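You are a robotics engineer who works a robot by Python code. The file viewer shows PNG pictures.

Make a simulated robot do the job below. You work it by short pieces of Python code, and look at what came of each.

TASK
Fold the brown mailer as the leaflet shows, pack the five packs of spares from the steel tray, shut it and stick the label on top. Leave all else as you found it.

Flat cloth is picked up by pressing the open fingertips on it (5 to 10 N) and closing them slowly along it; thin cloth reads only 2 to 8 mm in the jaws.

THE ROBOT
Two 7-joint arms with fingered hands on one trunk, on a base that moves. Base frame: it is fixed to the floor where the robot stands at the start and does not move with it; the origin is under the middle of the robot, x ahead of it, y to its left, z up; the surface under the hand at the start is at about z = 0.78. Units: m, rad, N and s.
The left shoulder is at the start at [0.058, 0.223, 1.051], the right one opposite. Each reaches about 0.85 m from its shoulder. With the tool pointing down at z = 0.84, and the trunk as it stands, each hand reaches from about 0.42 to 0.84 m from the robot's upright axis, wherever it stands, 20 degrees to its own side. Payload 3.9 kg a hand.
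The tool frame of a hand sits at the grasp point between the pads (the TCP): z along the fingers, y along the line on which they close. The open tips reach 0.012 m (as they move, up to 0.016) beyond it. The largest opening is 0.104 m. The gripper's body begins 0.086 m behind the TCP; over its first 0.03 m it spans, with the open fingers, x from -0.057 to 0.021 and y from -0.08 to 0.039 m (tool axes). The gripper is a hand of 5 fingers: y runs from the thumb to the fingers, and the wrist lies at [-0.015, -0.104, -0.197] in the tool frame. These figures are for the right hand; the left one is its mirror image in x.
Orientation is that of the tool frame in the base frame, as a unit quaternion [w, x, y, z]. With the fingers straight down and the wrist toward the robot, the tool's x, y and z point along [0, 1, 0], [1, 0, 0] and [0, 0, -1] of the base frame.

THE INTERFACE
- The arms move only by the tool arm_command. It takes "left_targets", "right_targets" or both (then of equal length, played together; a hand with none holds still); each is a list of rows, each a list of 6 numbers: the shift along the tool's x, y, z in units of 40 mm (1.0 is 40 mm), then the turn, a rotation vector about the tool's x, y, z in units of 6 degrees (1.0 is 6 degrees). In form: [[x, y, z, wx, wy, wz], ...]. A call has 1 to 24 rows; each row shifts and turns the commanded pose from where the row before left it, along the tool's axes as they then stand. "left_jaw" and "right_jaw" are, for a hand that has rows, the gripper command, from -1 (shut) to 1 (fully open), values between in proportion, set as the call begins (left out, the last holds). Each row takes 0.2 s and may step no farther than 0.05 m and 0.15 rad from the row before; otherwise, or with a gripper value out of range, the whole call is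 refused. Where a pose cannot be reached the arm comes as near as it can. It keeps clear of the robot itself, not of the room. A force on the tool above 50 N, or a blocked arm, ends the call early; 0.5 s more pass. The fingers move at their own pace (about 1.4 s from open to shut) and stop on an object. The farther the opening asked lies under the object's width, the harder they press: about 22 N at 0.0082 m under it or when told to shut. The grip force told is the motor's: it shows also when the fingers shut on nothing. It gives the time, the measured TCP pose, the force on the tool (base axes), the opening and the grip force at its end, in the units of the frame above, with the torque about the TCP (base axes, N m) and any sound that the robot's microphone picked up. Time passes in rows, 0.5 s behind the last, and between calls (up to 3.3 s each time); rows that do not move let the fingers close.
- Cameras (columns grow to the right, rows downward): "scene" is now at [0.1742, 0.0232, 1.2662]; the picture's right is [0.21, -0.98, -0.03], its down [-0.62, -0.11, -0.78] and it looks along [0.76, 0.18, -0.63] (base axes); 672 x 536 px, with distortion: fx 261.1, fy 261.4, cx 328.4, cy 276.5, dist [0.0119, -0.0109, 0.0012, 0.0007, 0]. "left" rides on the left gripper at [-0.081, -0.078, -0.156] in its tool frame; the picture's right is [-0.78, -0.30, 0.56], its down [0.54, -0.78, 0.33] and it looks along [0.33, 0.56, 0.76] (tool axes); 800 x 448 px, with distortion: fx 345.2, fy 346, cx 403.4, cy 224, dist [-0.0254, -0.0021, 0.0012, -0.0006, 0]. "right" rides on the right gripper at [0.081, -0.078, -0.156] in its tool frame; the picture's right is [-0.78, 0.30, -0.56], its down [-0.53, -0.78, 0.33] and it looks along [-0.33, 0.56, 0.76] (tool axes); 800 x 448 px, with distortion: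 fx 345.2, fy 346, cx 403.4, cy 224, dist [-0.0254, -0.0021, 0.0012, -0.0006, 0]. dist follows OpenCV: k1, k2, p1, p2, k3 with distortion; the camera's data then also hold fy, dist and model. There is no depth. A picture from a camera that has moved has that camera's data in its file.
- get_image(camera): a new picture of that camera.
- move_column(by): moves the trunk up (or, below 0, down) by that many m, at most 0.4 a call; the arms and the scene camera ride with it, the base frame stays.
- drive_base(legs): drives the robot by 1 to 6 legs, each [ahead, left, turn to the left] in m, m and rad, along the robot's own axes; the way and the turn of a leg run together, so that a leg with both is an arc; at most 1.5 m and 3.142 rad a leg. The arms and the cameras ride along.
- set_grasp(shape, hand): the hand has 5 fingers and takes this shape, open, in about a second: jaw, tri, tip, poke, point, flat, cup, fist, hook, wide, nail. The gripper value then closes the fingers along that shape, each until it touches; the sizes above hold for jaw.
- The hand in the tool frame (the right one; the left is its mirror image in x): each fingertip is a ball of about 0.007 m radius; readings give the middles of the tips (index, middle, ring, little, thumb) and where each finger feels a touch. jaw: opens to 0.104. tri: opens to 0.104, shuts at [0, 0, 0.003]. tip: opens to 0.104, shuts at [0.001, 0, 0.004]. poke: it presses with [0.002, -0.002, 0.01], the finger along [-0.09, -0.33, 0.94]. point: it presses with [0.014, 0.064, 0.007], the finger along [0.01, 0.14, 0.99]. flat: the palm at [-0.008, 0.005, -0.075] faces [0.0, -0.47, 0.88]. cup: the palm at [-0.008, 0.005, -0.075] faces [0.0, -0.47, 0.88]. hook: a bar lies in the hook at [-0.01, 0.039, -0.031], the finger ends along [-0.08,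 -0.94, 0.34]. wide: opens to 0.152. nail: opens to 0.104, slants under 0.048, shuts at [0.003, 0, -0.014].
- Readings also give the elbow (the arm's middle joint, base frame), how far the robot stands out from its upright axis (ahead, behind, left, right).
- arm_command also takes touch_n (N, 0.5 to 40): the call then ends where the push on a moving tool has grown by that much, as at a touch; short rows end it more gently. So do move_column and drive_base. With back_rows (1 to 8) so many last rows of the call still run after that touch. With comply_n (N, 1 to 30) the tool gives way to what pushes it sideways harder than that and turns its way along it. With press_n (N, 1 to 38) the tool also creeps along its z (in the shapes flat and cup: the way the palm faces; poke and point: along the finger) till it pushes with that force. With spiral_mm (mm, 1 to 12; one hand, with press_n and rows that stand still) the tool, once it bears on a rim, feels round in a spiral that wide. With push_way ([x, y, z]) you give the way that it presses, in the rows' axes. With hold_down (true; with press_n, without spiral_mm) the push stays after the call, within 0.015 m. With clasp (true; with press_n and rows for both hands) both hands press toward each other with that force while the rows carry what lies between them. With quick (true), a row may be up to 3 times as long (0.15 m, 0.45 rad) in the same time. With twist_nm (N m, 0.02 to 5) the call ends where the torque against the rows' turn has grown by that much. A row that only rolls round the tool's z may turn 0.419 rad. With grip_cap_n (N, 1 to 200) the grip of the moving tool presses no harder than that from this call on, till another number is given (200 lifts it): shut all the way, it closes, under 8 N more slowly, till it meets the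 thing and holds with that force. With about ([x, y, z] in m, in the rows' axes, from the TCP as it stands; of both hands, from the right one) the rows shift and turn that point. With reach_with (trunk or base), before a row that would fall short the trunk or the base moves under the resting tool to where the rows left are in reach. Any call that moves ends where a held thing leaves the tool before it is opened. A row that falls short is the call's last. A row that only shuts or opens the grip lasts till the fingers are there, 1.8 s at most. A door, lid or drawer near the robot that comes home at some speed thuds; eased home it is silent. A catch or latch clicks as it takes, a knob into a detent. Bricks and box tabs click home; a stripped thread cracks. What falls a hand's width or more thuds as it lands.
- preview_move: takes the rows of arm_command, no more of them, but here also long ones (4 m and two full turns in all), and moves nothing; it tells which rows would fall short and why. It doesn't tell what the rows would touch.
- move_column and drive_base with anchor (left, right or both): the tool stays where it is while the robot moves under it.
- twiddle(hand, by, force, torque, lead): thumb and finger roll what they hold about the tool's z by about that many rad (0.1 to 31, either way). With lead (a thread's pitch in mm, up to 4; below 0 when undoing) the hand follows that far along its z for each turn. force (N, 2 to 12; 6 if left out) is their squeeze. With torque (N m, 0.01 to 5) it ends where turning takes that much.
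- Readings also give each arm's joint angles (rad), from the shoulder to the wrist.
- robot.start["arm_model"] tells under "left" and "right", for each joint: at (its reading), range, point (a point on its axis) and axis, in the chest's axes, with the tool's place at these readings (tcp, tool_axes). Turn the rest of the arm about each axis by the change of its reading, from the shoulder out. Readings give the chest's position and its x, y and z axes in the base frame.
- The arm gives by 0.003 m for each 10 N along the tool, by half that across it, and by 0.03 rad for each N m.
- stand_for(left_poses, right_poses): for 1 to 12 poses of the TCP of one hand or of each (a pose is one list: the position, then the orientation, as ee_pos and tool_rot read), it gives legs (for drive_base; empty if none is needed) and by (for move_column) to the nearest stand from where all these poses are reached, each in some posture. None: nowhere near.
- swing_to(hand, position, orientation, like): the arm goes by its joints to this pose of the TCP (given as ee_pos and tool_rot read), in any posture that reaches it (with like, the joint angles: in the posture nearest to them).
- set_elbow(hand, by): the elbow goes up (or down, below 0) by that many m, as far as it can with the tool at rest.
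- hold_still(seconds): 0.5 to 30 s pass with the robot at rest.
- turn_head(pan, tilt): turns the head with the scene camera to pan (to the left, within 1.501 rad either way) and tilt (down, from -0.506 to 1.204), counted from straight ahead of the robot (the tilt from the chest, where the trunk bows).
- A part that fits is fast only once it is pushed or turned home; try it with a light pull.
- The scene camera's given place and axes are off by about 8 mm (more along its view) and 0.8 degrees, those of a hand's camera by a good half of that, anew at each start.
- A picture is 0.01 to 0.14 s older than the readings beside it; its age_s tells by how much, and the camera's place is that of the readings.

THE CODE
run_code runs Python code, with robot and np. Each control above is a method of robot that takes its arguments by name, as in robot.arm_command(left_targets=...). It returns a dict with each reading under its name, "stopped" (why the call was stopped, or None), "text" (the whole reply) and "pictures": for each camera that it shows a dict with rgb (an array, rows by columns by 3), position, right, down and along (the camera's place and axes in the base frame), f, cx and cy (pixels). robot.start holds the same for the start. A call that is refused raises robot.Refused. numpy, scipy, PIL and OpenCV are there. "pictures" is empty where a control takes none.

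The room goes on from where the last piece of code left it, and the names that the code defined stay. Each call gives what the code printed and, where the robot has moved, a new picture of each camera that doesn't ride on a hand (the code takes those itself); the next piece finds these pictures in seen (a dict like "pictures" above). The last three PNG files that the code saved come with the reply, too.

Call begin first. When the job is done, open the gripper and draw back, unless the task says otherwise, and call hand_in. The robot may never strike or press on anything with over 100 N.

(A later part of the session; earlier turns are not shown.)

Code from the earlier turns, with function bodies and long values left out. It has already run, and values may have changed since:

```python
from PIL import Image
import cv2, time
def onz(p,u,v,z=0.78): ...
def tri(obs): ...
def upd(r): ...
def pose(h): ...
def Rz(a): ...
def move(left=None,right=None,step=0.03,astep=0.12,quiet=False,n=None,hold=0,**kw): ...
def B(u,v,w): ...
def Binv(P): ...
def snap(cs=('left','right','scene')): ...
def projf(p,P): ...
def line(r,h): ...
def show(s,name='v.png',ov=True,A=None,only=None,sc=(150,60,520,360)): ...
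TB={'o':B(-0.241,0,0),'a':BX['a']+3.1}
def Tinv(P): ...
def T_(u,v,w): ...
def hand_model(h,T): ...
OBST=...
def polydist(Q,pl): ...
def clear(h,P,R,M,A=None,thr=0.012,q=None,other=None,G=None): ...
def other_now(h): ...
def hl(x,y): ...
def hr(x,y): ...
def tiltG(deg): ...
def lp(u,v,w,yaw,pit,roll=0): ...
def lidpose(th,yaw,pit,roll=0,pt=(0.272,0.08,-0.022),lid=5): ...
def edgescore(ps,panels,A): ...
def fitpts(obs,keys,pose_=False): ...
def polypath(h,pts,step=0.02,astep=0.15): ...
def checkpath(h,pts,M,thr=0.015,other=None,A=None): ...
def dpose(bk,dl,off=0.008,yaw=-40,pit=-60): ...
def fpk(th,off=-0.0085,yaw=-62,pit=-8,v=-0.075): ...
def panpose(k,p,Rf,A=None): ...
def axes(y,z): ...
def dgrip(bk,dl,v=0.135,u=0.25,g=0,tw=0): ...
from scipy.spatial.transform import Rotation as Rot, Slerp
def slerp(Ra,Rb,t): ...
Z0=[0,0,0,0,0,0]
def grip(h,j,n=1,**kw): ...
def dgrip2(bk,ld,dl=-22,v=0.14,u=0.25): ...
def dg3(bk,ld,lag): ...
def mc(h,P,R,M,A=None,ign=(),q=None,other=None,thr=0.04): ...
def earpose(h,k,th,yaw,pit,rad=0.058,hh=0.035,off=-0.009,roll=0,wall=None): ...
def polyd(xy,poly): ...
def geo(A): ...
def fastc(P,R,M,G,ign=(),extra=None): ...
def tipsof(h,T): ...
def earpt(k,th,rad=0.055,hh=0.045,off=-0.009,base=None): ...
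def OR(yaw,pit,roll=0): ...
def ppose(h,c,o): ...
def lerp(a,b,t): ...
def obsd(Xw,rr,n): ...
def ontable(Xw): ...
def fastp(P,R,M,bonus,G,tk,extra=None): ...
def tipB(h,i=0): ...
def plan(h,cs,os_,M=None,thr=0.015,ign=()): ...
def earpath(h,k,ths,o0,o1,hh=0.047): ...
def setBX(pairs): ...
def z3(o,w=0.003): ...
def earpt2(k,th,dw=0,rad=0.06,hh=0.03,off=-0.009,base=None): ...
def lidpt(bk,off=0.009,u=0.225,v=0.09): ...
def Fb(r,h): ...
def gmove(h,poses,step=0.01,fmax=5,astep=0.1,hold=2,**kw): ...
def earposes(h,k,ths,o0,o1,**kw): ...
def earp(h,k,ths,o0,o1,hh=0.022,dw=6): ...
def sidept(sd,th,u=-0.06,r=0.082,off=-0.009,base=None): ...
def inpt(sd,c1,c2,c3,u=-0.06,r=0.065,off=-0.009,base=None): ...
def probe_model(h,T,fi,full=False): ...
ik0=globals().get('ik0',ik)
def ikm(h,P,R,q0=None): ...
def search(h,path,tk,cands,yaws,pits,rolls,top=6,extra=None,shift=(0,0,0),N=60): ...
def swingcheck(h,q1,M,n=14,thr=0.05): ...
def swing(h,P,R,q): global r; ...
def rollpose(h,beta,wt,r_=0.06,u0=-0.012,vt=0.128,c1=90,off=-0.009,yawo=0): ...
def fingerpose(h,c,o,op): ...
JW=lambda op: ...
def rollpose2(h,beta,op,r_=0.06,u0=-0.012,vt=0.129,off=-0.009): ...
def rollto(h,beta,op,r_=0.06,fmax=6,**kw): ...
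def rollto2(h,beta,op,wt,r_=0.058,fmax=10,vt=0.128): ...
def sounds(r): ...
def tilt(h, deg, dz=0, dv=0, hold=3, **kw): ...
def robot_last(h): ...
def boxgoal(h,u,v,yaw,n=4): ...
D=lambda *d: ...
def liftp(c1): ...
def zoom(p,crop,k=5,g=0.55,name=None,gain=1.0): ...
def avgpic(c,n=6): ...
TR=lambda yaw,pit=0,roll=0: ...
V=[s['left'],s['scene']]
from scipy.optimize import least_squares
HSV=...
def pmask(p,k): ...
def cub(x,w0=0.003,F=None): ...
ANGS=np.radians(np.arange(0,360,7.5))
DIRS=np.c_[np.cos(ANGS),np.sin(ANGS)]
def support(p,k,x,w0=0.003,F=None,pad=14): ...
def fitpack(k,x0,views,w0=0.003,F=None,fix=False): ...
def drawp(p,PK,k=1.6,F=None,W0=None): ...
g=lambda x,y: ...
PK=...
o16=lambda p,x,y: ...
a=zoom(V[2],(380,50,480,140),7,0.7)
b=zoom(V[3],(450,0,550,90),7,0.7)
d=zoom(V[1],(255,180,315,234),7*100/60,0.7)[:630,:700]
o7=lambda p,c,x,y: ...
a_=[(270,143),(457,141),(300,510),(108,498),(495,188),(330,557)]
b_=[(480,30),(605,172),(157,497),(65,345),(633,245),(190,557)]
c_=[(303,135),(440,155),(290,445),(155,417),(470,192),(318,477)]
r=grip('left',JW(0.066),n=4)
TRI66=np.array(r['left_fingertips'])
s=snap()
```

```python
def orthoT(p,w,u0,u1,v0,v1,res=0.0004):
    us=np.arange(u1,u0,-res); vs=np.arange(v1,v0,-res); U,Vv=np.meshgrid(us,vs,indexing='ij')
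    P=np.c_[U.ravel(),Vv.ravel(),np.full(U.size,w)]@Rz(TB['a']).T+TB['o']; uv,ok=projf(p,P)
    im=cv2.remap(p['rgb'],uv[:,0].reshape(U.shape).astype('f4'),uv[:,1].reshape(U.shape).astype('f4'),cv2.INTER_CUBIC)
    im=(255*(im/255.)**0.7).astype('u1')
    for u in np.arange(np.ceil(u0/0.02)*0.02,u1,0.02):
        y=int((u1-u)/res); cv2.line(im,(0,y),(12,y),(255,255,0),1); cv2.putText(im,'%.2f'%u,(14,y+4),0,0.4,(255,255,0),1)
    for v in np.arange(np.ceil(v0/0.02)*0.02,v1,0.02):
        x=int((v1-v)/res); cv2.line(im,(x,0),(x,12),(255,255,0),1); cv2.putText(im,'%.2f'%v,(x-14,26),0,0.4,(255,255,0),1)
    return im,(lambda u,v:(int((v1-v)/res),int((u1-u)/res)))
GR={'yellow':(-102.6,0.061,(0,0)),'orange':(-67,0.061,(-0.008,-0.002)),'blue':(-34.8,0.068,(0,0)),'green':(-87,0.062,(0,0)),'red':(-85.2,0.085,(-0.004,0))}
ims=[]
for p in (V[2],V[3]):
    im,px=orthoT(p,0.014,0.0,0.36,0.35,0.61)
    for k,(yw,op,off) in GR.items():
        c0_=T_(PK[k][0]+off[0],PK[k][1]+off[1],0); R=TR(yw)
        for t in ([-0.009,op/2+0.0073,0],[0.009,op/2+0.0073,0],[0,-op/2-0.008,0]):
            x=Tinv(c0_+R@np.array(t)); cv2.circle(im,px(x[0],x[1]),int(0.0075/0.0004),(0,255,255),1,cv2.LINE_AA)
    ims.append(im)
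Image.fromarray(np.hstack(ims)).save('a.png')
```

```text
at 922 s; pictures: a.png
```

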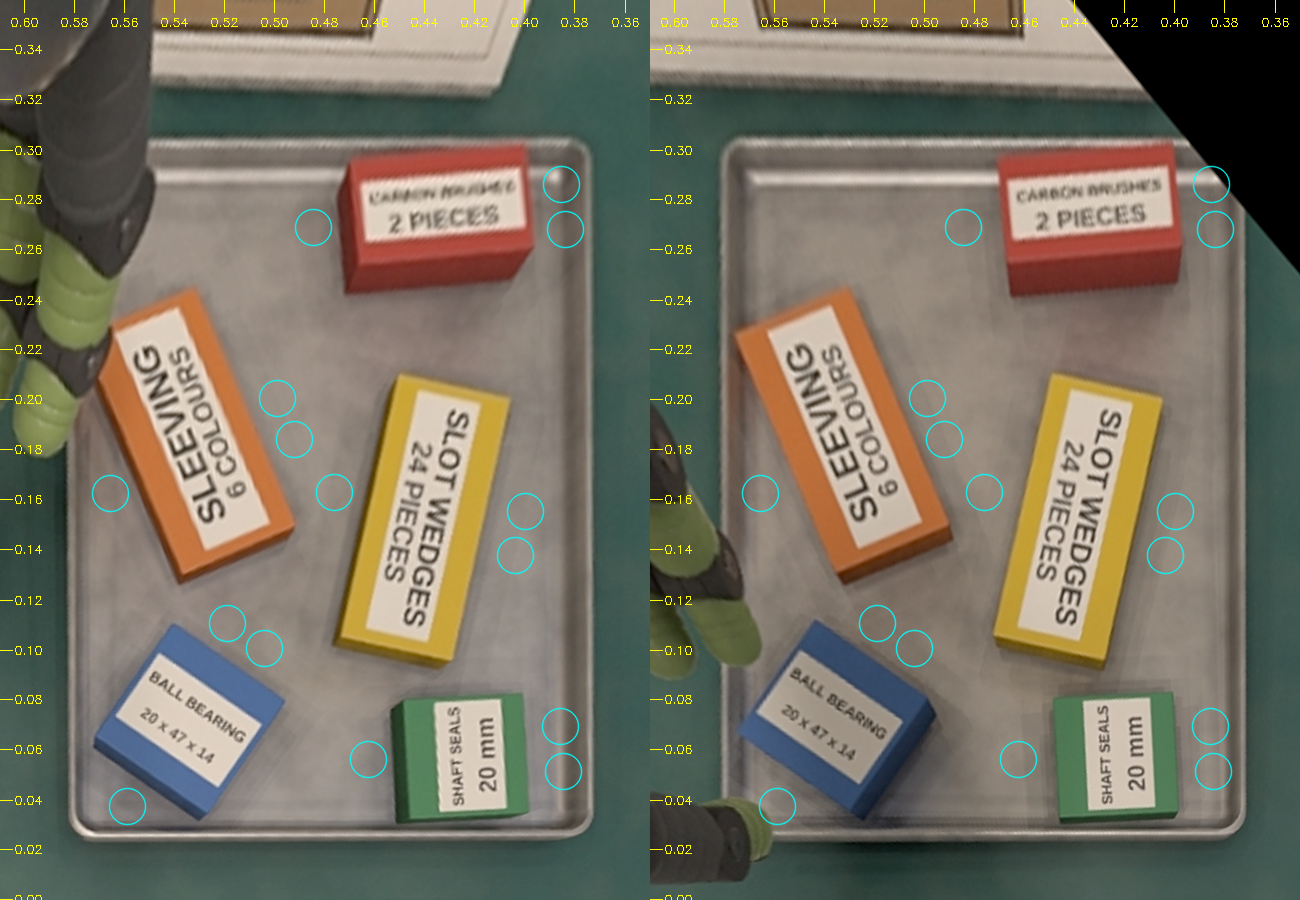

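```python
PK['orange']=np.array([0.189,0.533,23,0.101,0.046,0.011])
OBST['tray']=((0.024,0.304),(0.373,0.582),(0,0.001))
def tritips(op):
    t=TRI66.copy(); t[[0,1],1]=op/2+0.0072; t[4,1]=-op/2-0.008; t[:,0]*=-1; return t   # right-hand convention
def withpack(M,k,yaw_rel):
    L,Wd,H=PK[k][3:]; pts=[]
    for a in np.linspace(-L/2,L/2,9):
        for b in (-Wd/2,Wd/2):
            x=Rz(yaw_rel)@np.array([a,b,0]); pts+=[[x[0],x[1],0.01],[x[0],x[1],0.01-H]]
    return np.r_[M[0],['pack']*len(pts)],np.vstack([M[1],pts]),np.r_[M[2],np.full(len(pts),0.0005)]
GR={'yellow':(-102.6,0.061,(0,0)),'orange':(-67,0.060,(-0.006,-0.004)),'blue':(-34.8,0.066,(0.001,-0.001)),'green':(-87,0.060,(0,0.002)),'red':(-85.2,0.083,(-0.006,0.002))}
PL={'yellow':(0.004,-0.040,0.003),'orange':(0.004,0.030,0.003),'blue':(0.012,-0.038,0.012),'red':(0.012,0.028,0.014),'green':(-0.033,0.03,0.014)}
for k,(yw,op,off) in GR.items():
    P=T_(PK[k][0]+off[0],PK[k][1]+off[1],0.015); R=TR(yw); M=hand_model('left',tritips(op))
    q,e1,e2=ik0('left',P,R,np.array(r['left_joint angles'])); print(k,'pick',q.round(2),round(e1,4),round(e2,3),clear('left',P,R,M,q=q,thr=0.012))
    P=B(PL[k][0],PL[k][1],PL[k][2]+0.012); R=OR(-90,0)
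    q,e1,e2=ik0('left',P,R,q); print('   place',q.round(2),round(e1,4),round(e2,3),clear('left',P,R,M,q=q,thr=0.018,other=other_now('right')))
```

```text
yellow pick [ 1.33  0.71 -1.35  0.93  2.02 -1.46 -1.67] 0.0 0.0 thumb3/tray:3 thumb3/table:3
   place [ 1.37 -0.15 -1.52  0.87  1.68 -0.91 -0.67] 0.0 0.0 thumb3/base:0 middle3/base:1 index3/base:1 thumb3/table:3 middle1/iR:4 middle2/iR:5 middle1/ebR:8
orange pick [ 1.29  0.88 -1.32  0.93  2.04 -1.18 -1.32] 0.0 0.0 thumb3/tray:3 thumb3/table:3
   place [ 1.37  0.08 -1.53  1.14  1.67 -0.9  -0.62] 0.0 0.0 thumb3/base:0 middle3/base:1 index3/base:1 thumb3/table:3 wrist/dL:13 middle2/base:13 palm/lid:15
blue pick [ 1.45  1.37 -1.75  1.75  1.68 -0.59 -0.35] 0.0 0.0 thumb3/tray:3 thumb3/table:3
   place [ 1.44 -0.16 -1.62  0.84  1.83 -0.88 -0.71] 0.0 0.0 wrist/lid:4 middle1/iR:5 middle2/iR:6 palm/lid:8 middle1/ebR:9 thumb3/base:9 middle3/base:10
green pick [ 1.31  1.1  -1.5   1.62  2.02 -1.04 -1.23] 0.0 0.0 thumb3/tray:3 thumb3/table:3
   place [ 1.43  0.14 -1.63  1.34  1.64 -0.83 -0.44] 0.0 0.0 thumb3/base:11 middle3/base:12 index3/base:12 thumb3/table:14
red pick [ 1.41  0.36 -1.26  0.25  1.94 -1.38 -1.71] 0.0146 0.081 thumb3/tray:3 thumb3/table:3 little1/leaflet0:8 palm/leaflet1:19
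   place [ 1.34  0.06 -1.42  1.1   1.6  -0.99 -0.63] 0.0 0.0 wrist/dL:5 palm/lid:8 wrist/lid:10 little1/lid:10 thumb3/base:11 middle3/base:12 index3/base:12
at 922 s; pictures: none, as the robot has not moved
```

```python
def pick(k,cap=12):
    global r
    yw,op,off=GR[k]; R=TR(yw); u,v=PK[k][0]+off[0],PK[k][1]+off[1]
    r=move(left=[(T_(u,v,0.06),R)],step=0.035,quiet=True,left_jaw=JW(op),grip_cap_n=200,hold=1)
    r=move(left=[(T_(u,v,0.036),R)],step=0.012,quiet=True,hold=2)
    print('F0',np.round(r.get('left_mean force',r['left_contact_force']),2),'err',np.round(Tinv(pose('left')[0])-[u,v,0.036],4),r['left_opening'])
    r=move(left=[(T_(u,v,0.011),R)],step=0.004,touch_n=2,quiet=True)
    w=Tinv(pose('left')[0])[2]; print('stopped',bool(r['stopped']),'w',round(w,4),r.get('left_touch'))
    return w
def closeup(cap=12,lift=0.05):
    global r
    P,R=pose('left')
    r=move(left=[(P+[0,0,0.0006],R)],quiet=True,hold=4,left_jaw=-1,grip_cap_n=cap); print('op',r['left_opening'],'gf',r['left_finger_force'],r.get('left_touch'),sounds(r))
    P,R=pose('left'); r=move(left=[(P+[0,0,0.016],R),(P+[0,0,lift],R)],step=0.008,quiet=True,hold=5)
    print(r['stopped'],'op',r['left_opening'],'gf',r['left_finger_force'],'F',r.get('left_mean force'),sounds(r))
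w=pick('yellow')
if w<0.018: closeup()
s=snap(('left','scene')); show(s,'v.png',sc=(130,60,500,360),ov=False)
```

```text
F0 [ 0.09 -0.07  0.01] err [-0.0002 -0.      0.0004] 0.0614
stopped True w 0.0161 None
op 0.0408 gf 11.8 [[-0.008, 0.0224, 0.0039], [0.0085, 0.0217, 0.0038], None, None, [0.0001, -0.0241, 0.0034]] []
None op 0.0407 gf 12.5 F [0.01, -0.4, -0.64] []
at 933 s; pictures: scene, s_v.png, v.png
```

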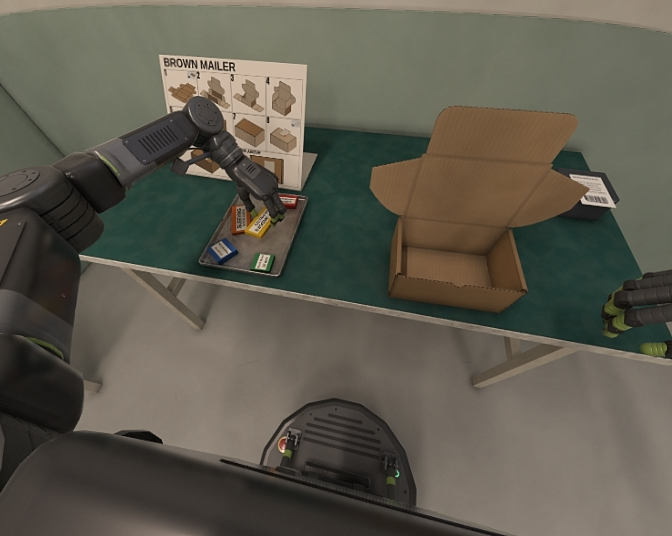

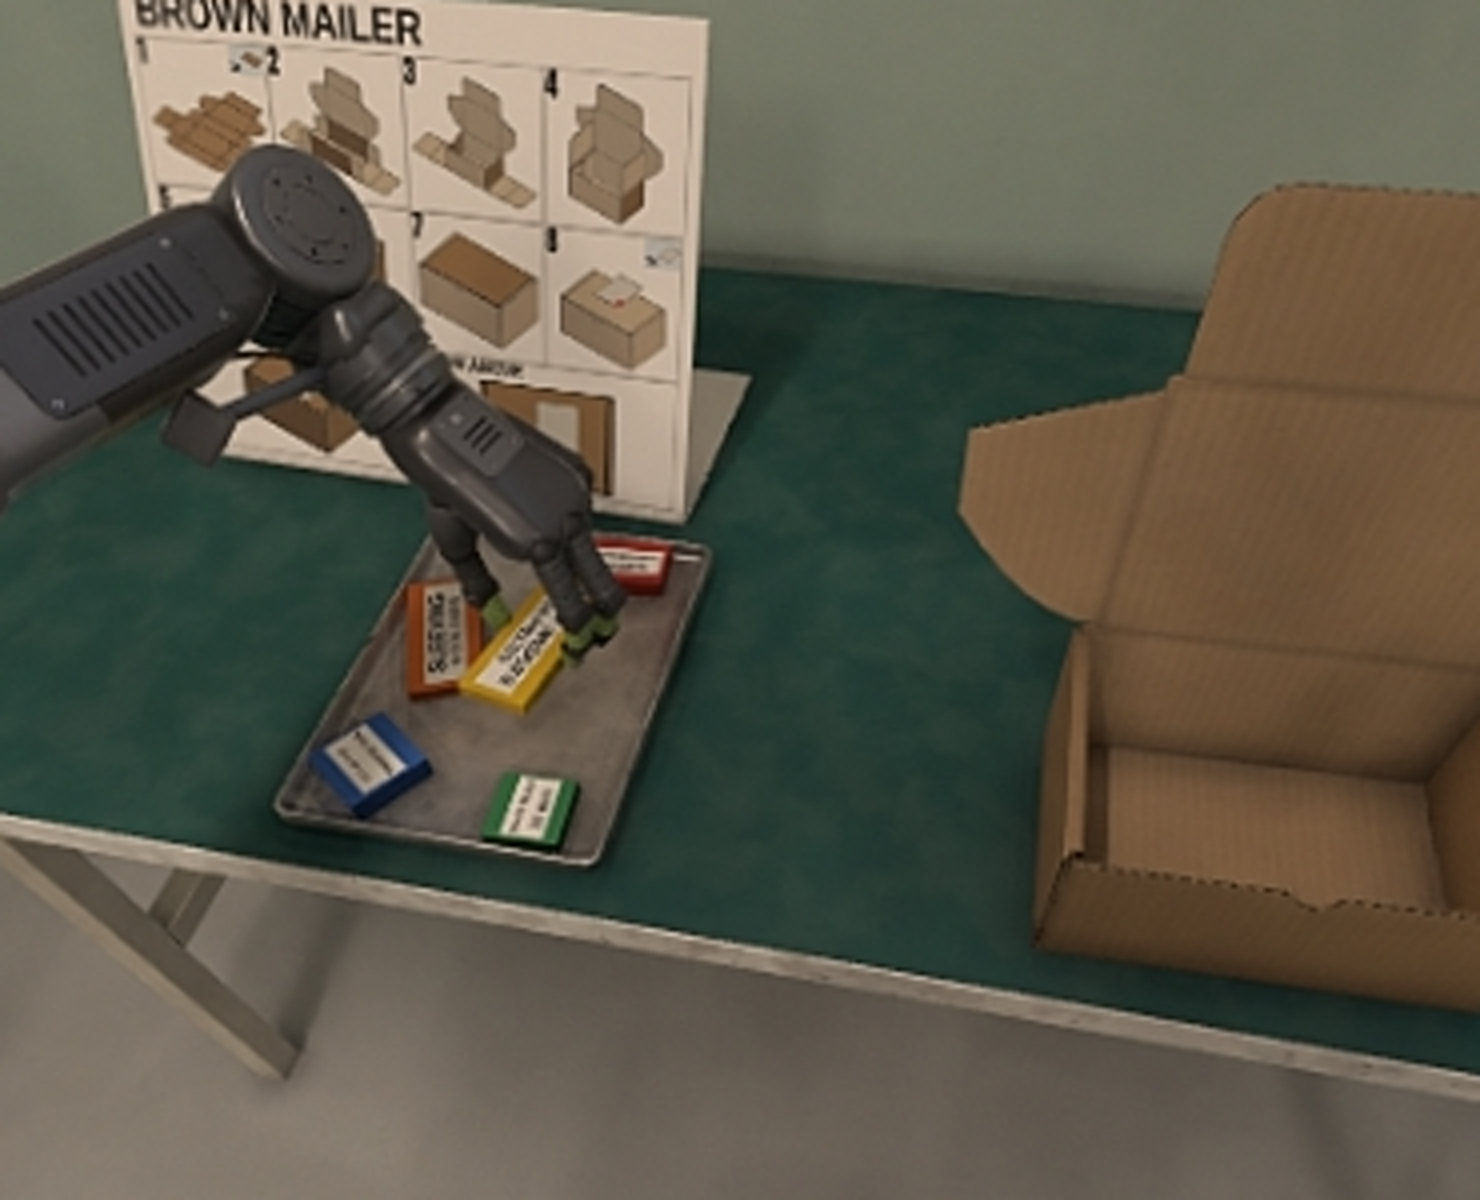

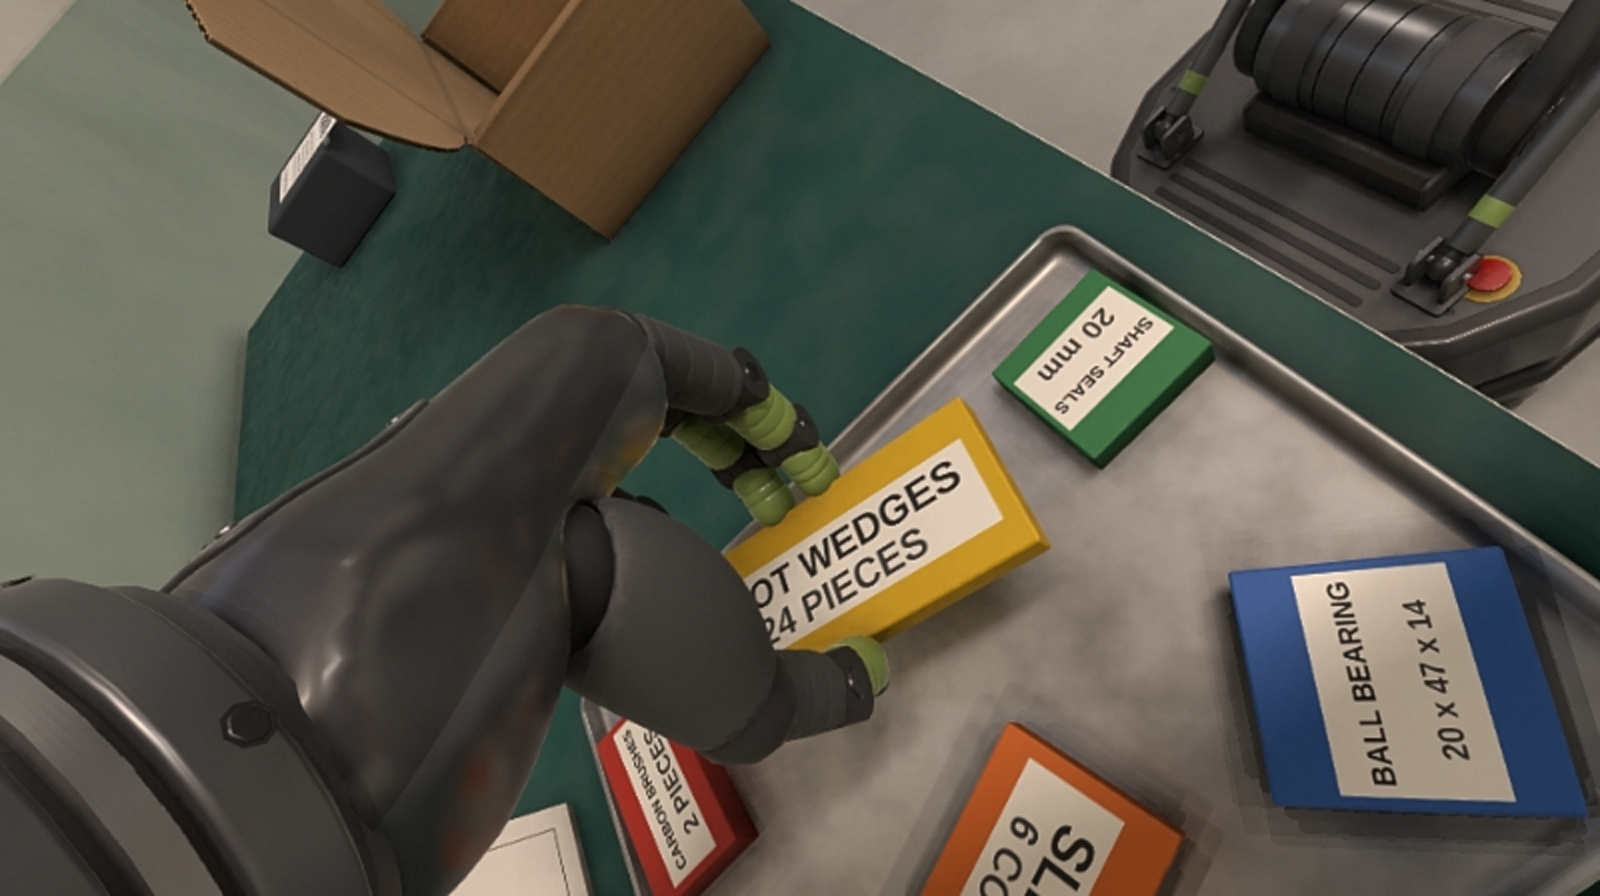

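```python
def carry(k,u,v,wf,yaw=-88,rel=0,op=0.05,go=True):
    global r
    R=OR(yaw,0); M=withpack(hand_model('left',tritips(op)),k,rel); P0,R0=pose('left')
    pts=[(B(-0.01,0.29,0.135),R),(B(min(u,-0.002),0.12,0.135),R),(B(u,v,0.135),R),(B(u,v,wf+0.03),R)]
    checkpath('left',pts,M,thr=0.011,other=other_now('right'))
    if go:
        r=move(left=pts[:3],step=0.02,quiet=True,hold=1); print(r['stopped'],r['left_opening'],sounds(r))
        r=move(left=pts[3:],step=0.012,quiet=True,touch_n=3,hold=1); print(r['stopped'],r['left_opening'],sounds(r))
    return pts
pts=carry('yellow',0.002,-0.030,0.003,go=False)
```

```text
path checked, 0 remarks; end q [ 1.48 -0.09 -1.66  0.99  1.79 -0.84 -0.56]
at 933 s; pictures: none, as the robot has not moved
```

```python
def setdown(wf,opn):
    global r
    P,R=pose('left'); b=Binv(P)
    r=move(left=[(B(b[0],b[1],wf+0.009),R)],step=0.004,touch_n=2,quiet=True); w=Binv(pose('left')[0])[2]; print('touch',bool(r['stopped']),round(w,4),r['left_opening'])
    return bool(r['stopped']),w
def letgo(opn):
    global r
    r=upd(robot.arm_command(left_targets=[Z0]*3,left_jaw=JW(opn),grip_cap_n=200)); print(r['left_opening'],sounds(r))
    P,R=pose('left'); b=Binv(P)
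    r=move(left=[(B(b[0],b[1],b[2]+0.02),R),(B(min(b[0],-0.004),b[1],0.135),R)],step=0.015,touch_n=4,quiet=True); print(r['stopped'],sounds(r))
    if not r['stopped']: r=move(left=[(B(-0.02,0.25,0.14),R)],step=0.035,quiet=True,hold=1)
r=upd(robot.turn_head(pan=0.0,tilt=0.92))
pts=carry('yellow',0.002,-0.030,0.003)
if not r['stopped']:
    ok,w=setdown(0.003,0.056)
    if ok and w<0.022: letgo(0.056)
s=snap(('left','scene')); show(s,'v.png',sc=(150,60,520,360))
```

```text
path checked, 0 remarks; end q [ 1.48 -0.09 -1.66  0.99  1.79 -0.84 -0.56]
None 0.04 []
None 0.0398 []
touch True 0.0161 0.0397
0.056 []
None []
at 957 s; pictures: scene, s_v.png, v.png
```

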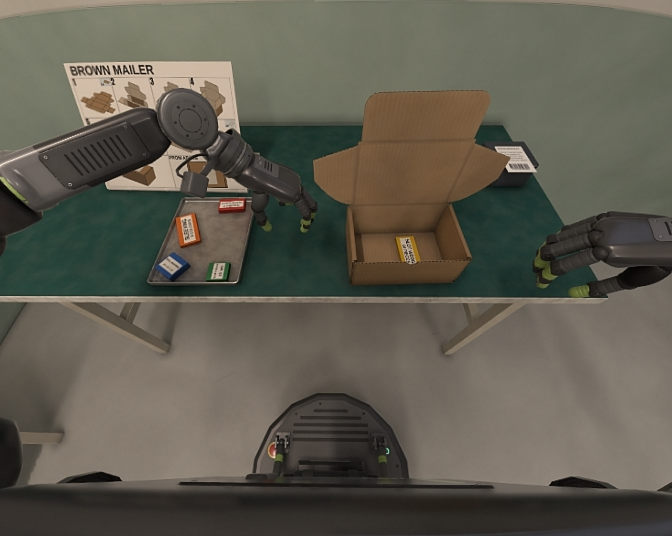

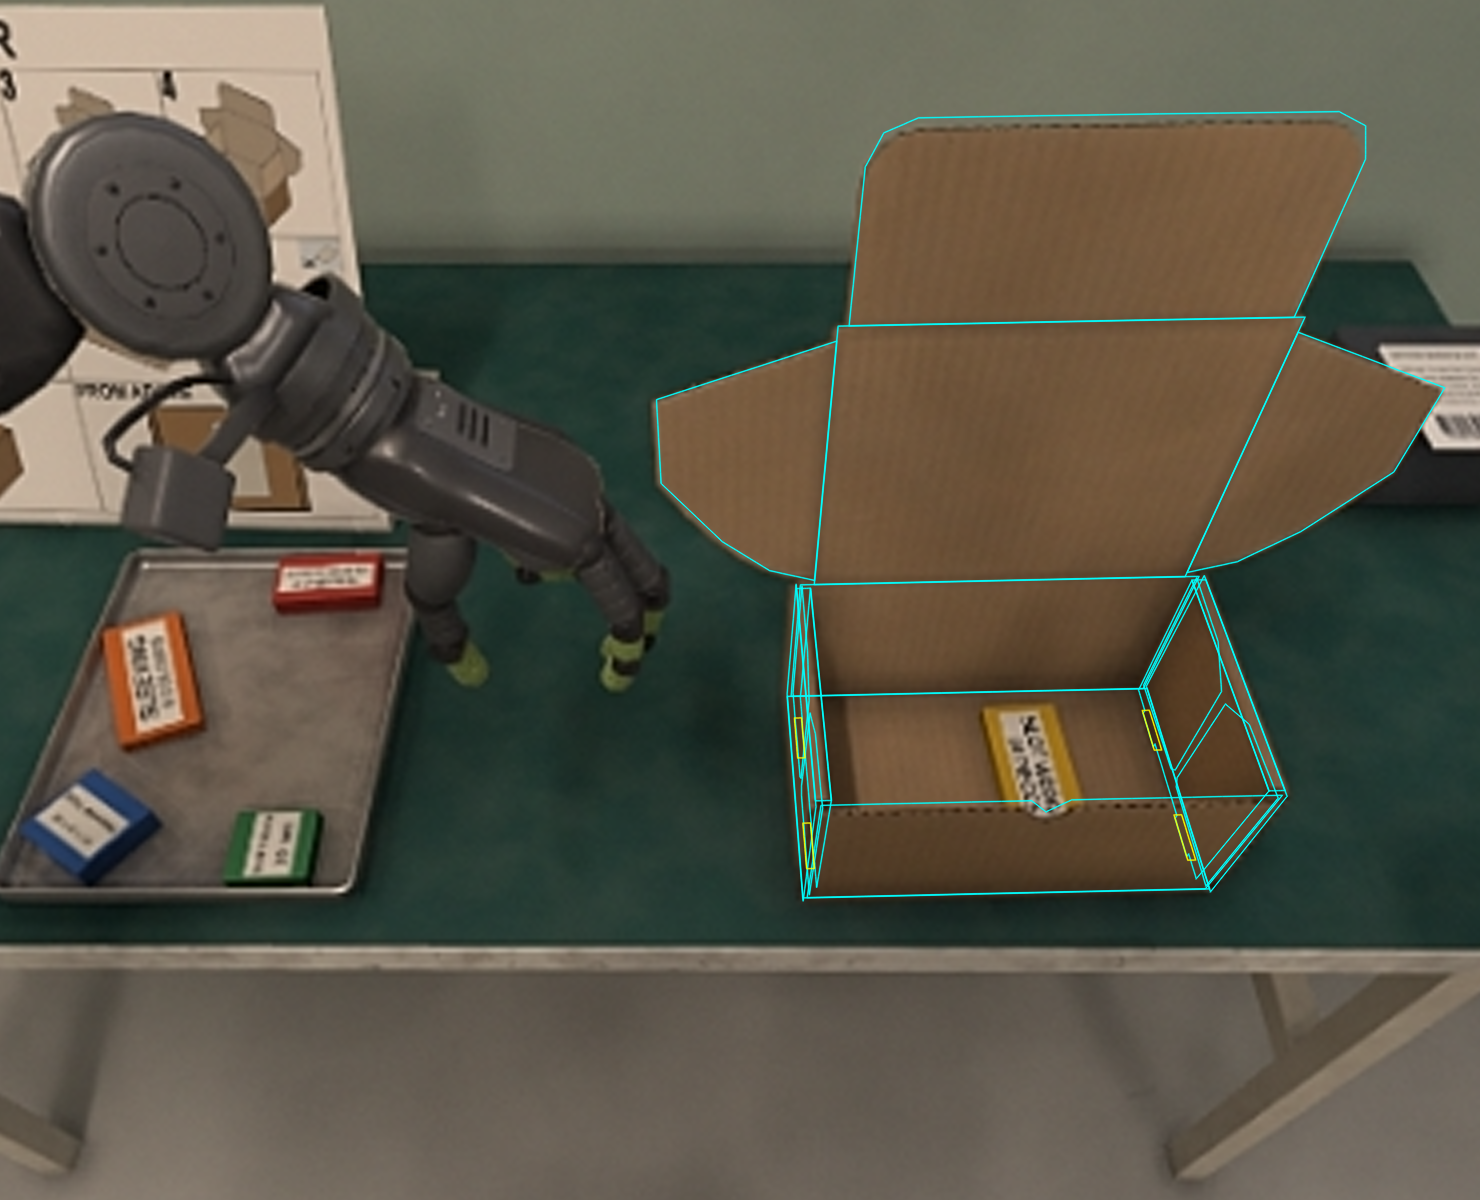

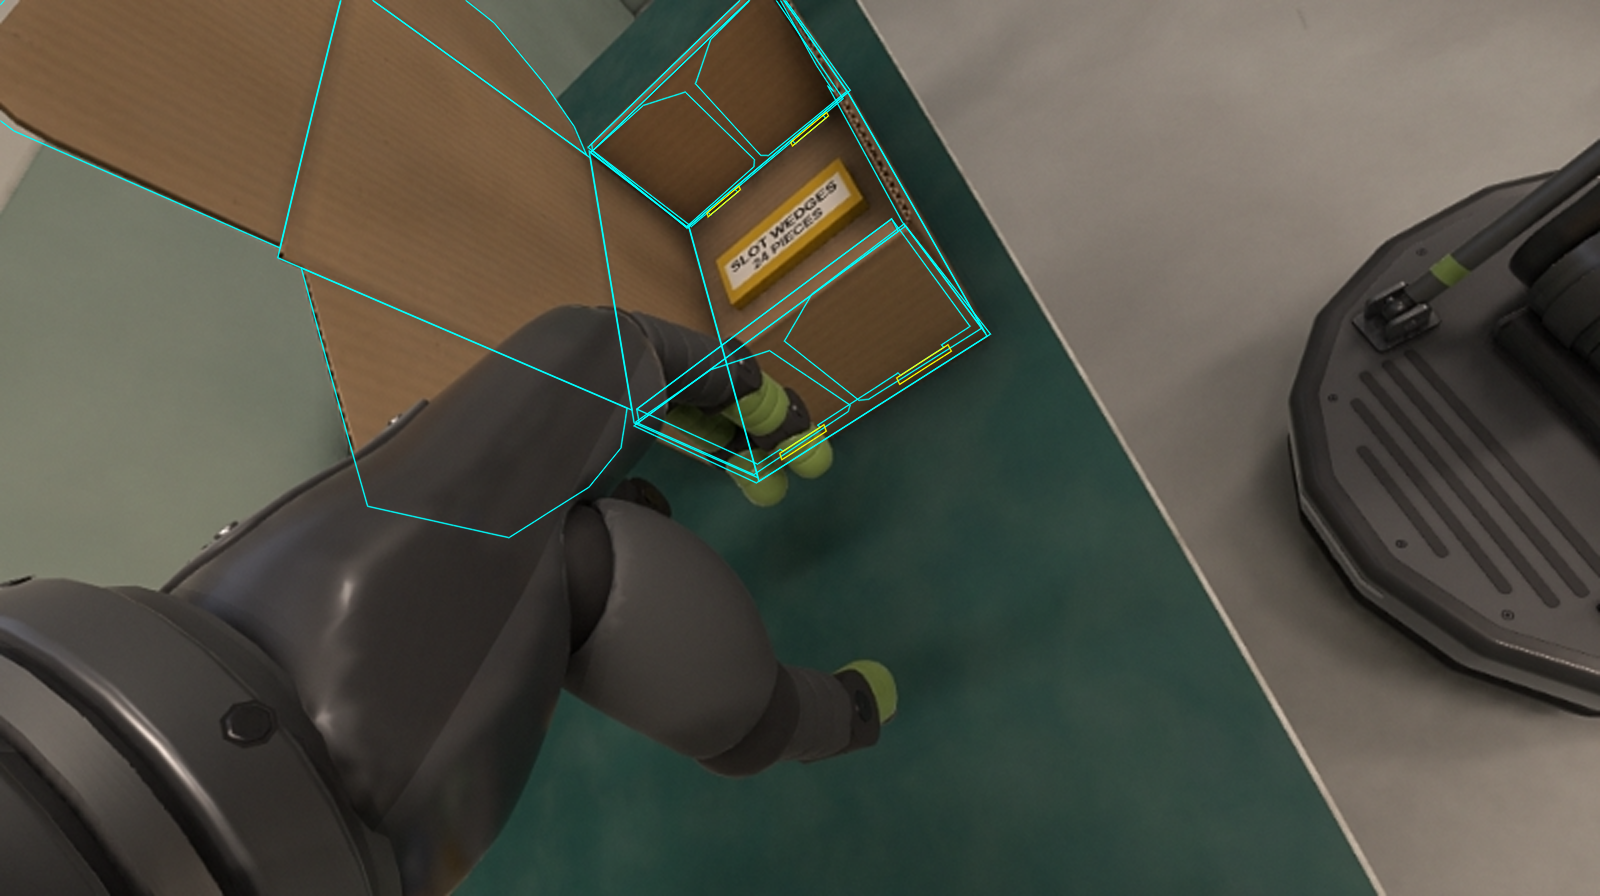

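```python
w=pick('orange')
if w<0.018: closeup()
pts=carry('orange',-0.004,0.040,0.003,go=False)
s=snap(('left',)); show(s,'v.png',ov=False)
```

```text
F0 [-0.05 -0.06 -0.26] err [-0.0011  0.0039 -0.0011] 0.0588
stopped True w 0.0168 [[-0.0126, 0.0392, 0.0117], None, None, None, None]
op 0.044 gf 11.8 [[-0.0093, 0.0247, 0.0039], [0.0086, 0.0239, 0.0047], None, None, [-0.0002, -0.0254, 0.0029]] []
None op 0.0442 gf 12.2 F [0.09, -0.03, -0.15] []
path checked, 0 remarks; end q [ 1.44  0.14 -1.59  1.26  1.67 -0.87 -0.49]
at 966 s; pictures: scene, v.png
```

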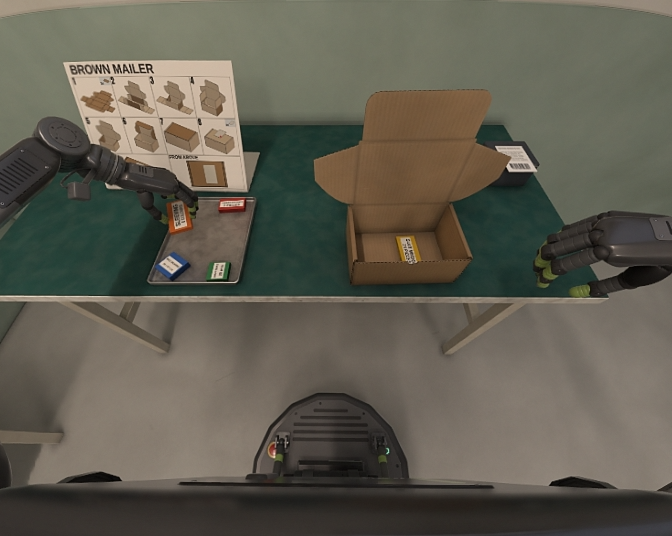

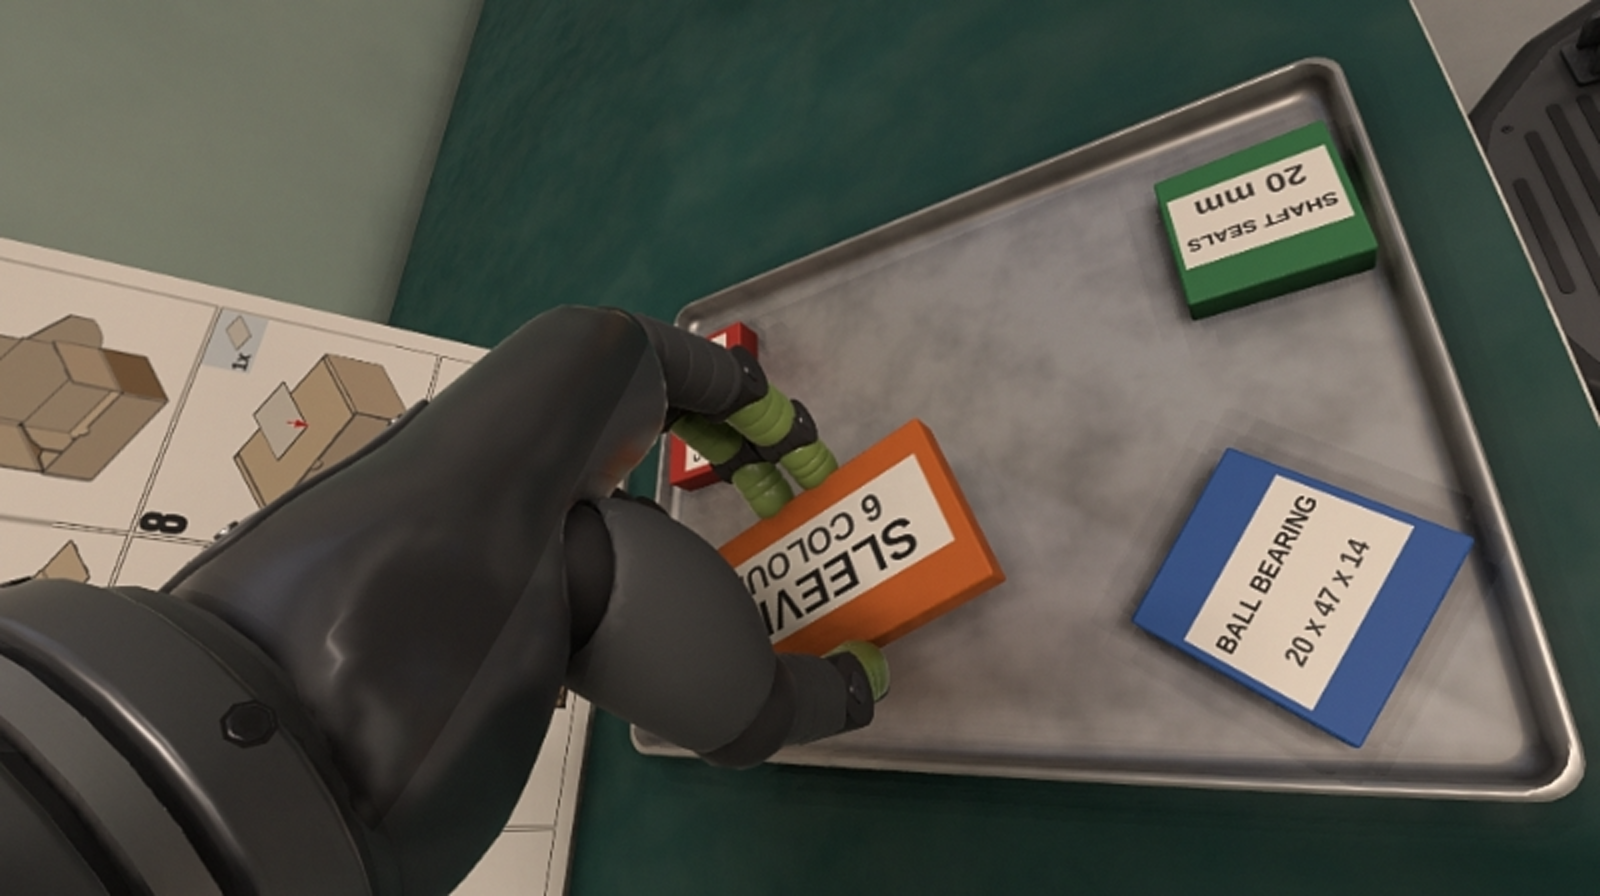

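```python
def settle(h,P,R,n=2,tol=0.0012):
    global r
    for i in range(n):
        r=upd(robot.hold_still(seconds=0.5)); P1,R1=pose(h)
        if np.linalg.norm(P1-P)<tol and np.linalg.norm(Rot.from_matrix(R1.T@R).as_rotvec())<0.015: break
        r=move(**{h:[(P,R)]},quiet=True,hold=1)
    return np.round(pose(h)[0]-P,4)
def carry(k,u,v,wf,yaw=-88,rel=0,op=0.05,go=True):
    global r
    R=OR(yaw,0); M=withpack(hand_model('left',tritips(op)),k,rel); P0,R0=pose('left')
    pts=[(B(-0.01,0.29,0.135),R),(B(min(u,-0.002),0.12,0.135),R),(B(u,v,0.135),R),(B(u,v,wf+0.03),R)]
    checkpath('left',pts,M,thr=0.011,other=other_now('right'))
    if go:
        r=move(left=pts[:3],step=0.02,quiet=True,hold=1); print(r['stopped'],r['left_opening'],sounds(r),settle('left',*pts[2]))
        r=move(left=pts[3:],step=0.012,quiet=True,touch_n=3,hold=1); print(r['stopped'],r['left_opening'],sounds(r),Binv(pose('left')[0]).round(4))
    return pts
def pick(k,cap=12):
    global r
    yw,op,off=GR[k]; R=TR(yw); u,v=PK[k][0]+off[0],PK[k][1]+off[1]
    r=move(left=[(T_(u,v,0.05),R)],step=0.035,quiet=True,left_jaw=JW(op),grip_cap_n=200,hold=1)
    print('err',settle('left',T_(u,v,0.05),R),r['left_opening'],r.get('left_mean force'))
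    r=move(left=[(T_(u,v,0.034),R)],step=0.008,quiet=True,touch_n=2)
    if not r['stopped']: r=move(left=[(T_(u,v,0.011),R)],step=0.004,touch_n=2,quiet=True)
    t=Tinv(pose('left')[0]); print('stopped',bool(r['stopped']),(t-[u,v,0]).round(4),r.get('left_touch'))
    return t[2]
pts=carry('orange',-0.003,0.040,0.003)
if not r['stopped']:
    ok,w=setdown(0.003,0.056)
    if ok and w<0.022:
        letgo(0.058)
        s=snap(('left','scene')); show(s,'v.png',sc=(150,60,520,360))
```

```text
path checked, 0 remarks; end q [ 1.44  0.14 -1.59  1.26  1.67 -0.87 -0.5 ]
None 0.0434 [] [-0.0006 -0.0006 -0.0001]
None 0.0434 [] [-0.0037  0.0408  0.031 ]
touch False 0.0151 0.0434
at 981 s; pictures: scene
```

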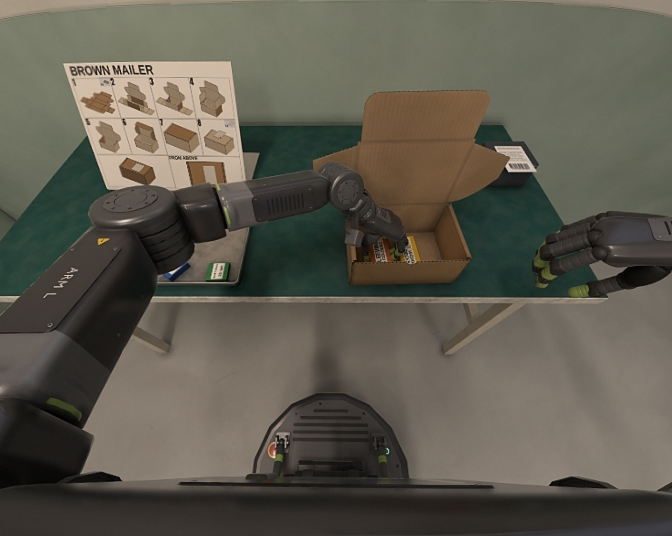

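```python
r=upd(robot.hold_still(seconds=0.6)); line(r,'left')
if Fb(r,'left')[2]>0.5 or Binv(pose('left')[0])[2]<0.0165:
    letgo(0.058)
s=snap(('left','scene')); show(s,'v.png',sc=(150,60,520,360))
```

```text
l tcp [-0.0031  0.0405  0.0151] idx [-0.0093  0.0111  0.0111] thb [-0.0042  0.07    0.0123] F [ 0.8 -0.1  1.3]  {'left_touch': [[-0.0087, 0.0247, 0.0054], [0.0087, 0.0242, 0.0039], None, None, [0.0003, -0.025, 0.0028]], 'stops so far': '1, the hardest at 52 N'}
0.0509 []
None []
at 990 s; pictures: scene, s_v.png, v.png
```

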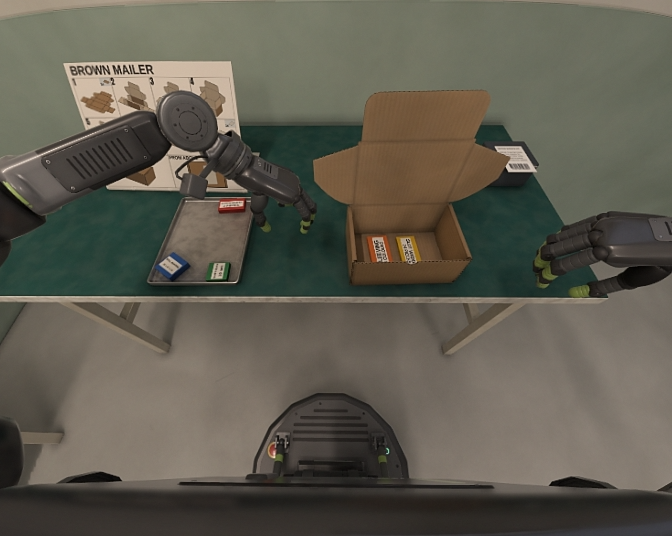

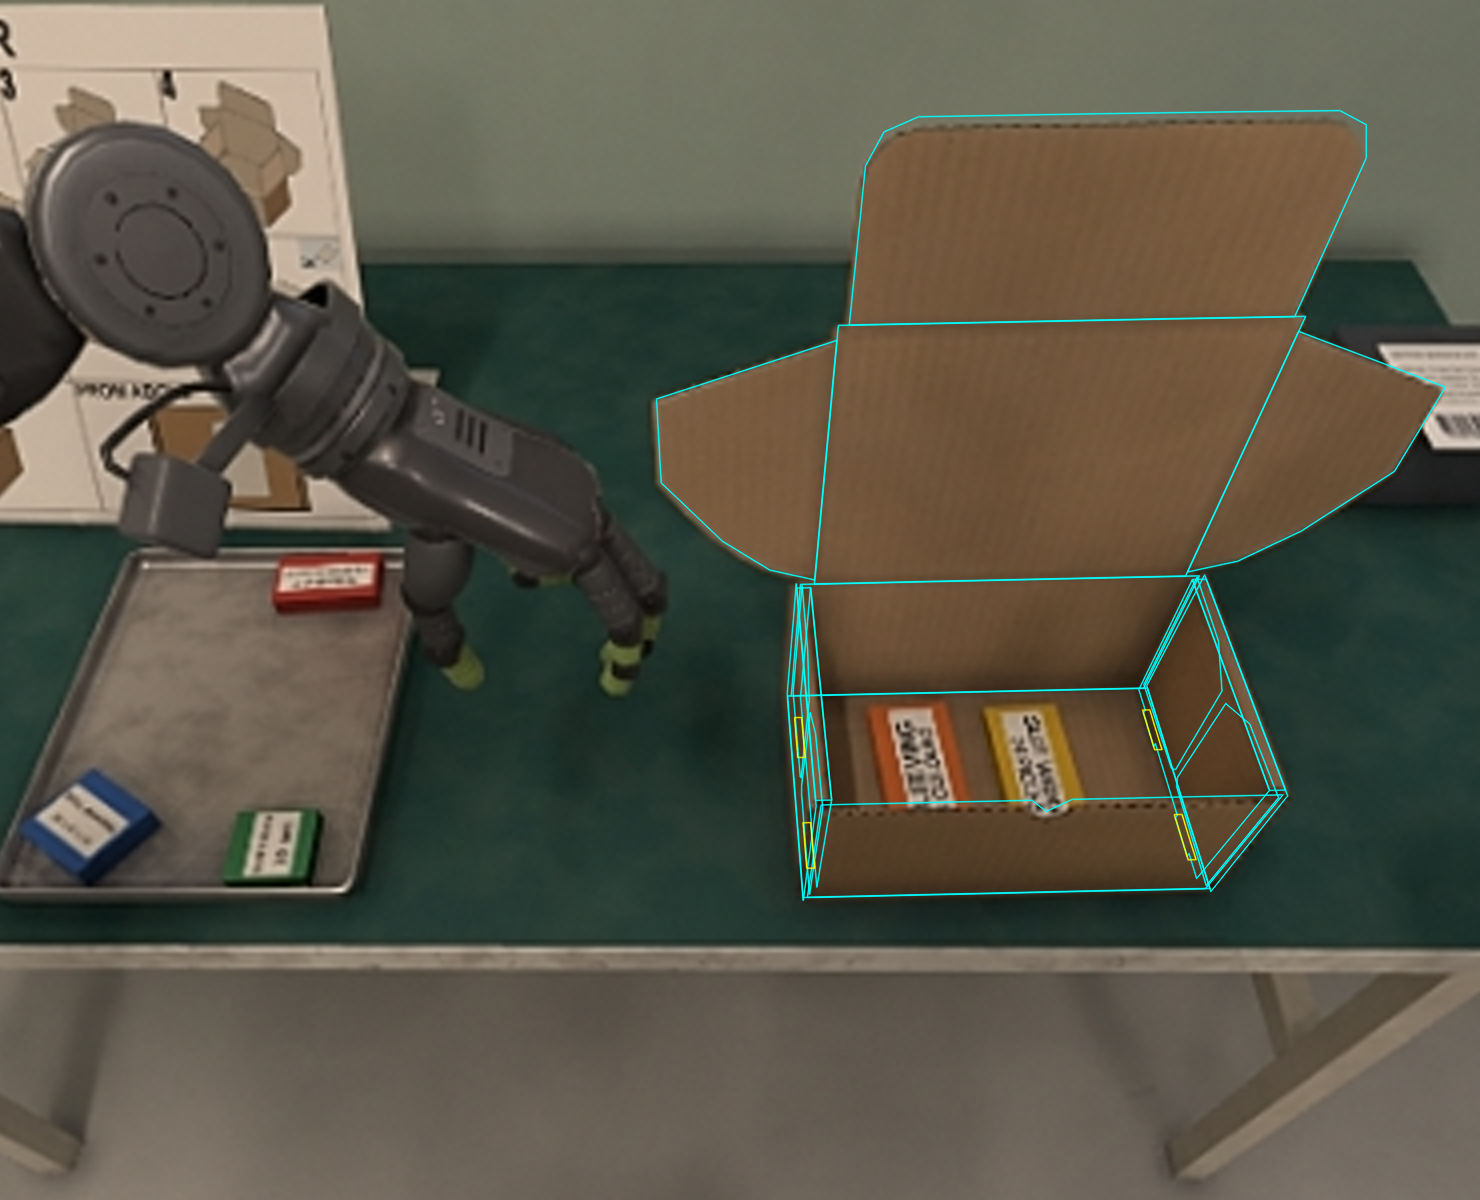

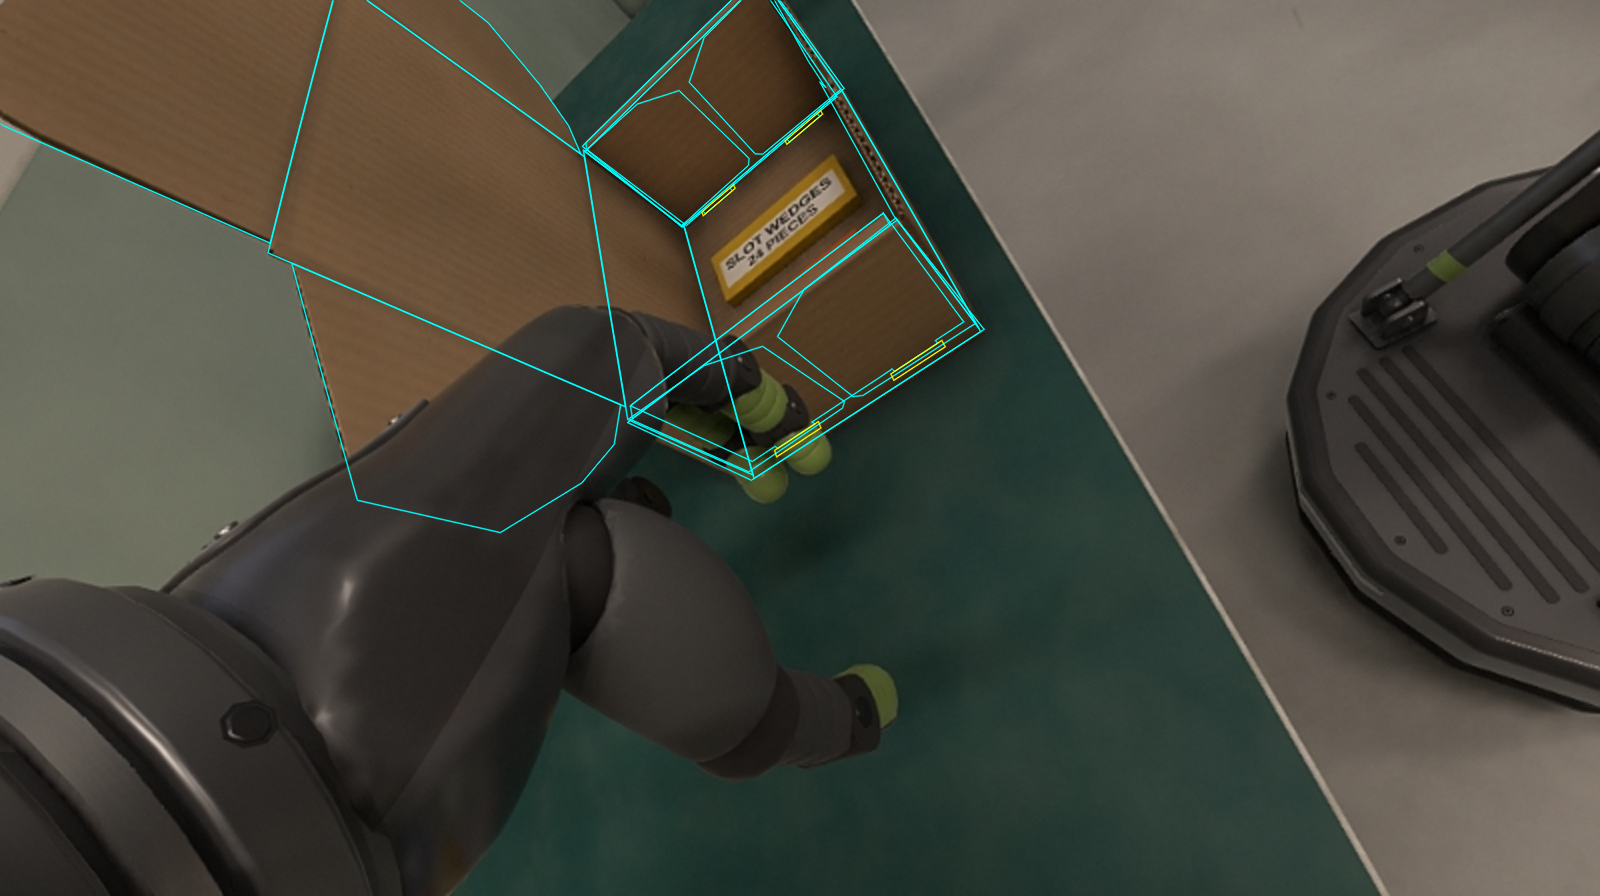

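```python
w=pick('blue')
if w<0.021: closeup(cap=14)
pts=carry('blue',0.004,-0.029,0.013,yaw=-85,op=0.056,go=False)
s=snap(('left',)); show(s,'v.png',ov=False)
```

```text
err [-0.0002  0.0014 -0.    ] 0.0641 None
stopped True [-0.0009 -0.0011  0.0154] [None, [0.013, 0.0403, 0.0114], None, None, None]
op 0.0481 gf 13.2 [[-0.0079, 0.0268, 0.004], [0.0087, 0.0267, 0.004], None, None, [0.0, -0.0277, 0.0029]] []
None op 0.0475 gf 14.0 F [0.16, -0.01, -1.41] []
path checked, 0 remarks; end q [ 1.44 -0.07 -1.56  1.03  1.64 -0.89 -0.45]
at 1004 s; pictures: scene, v.png
```

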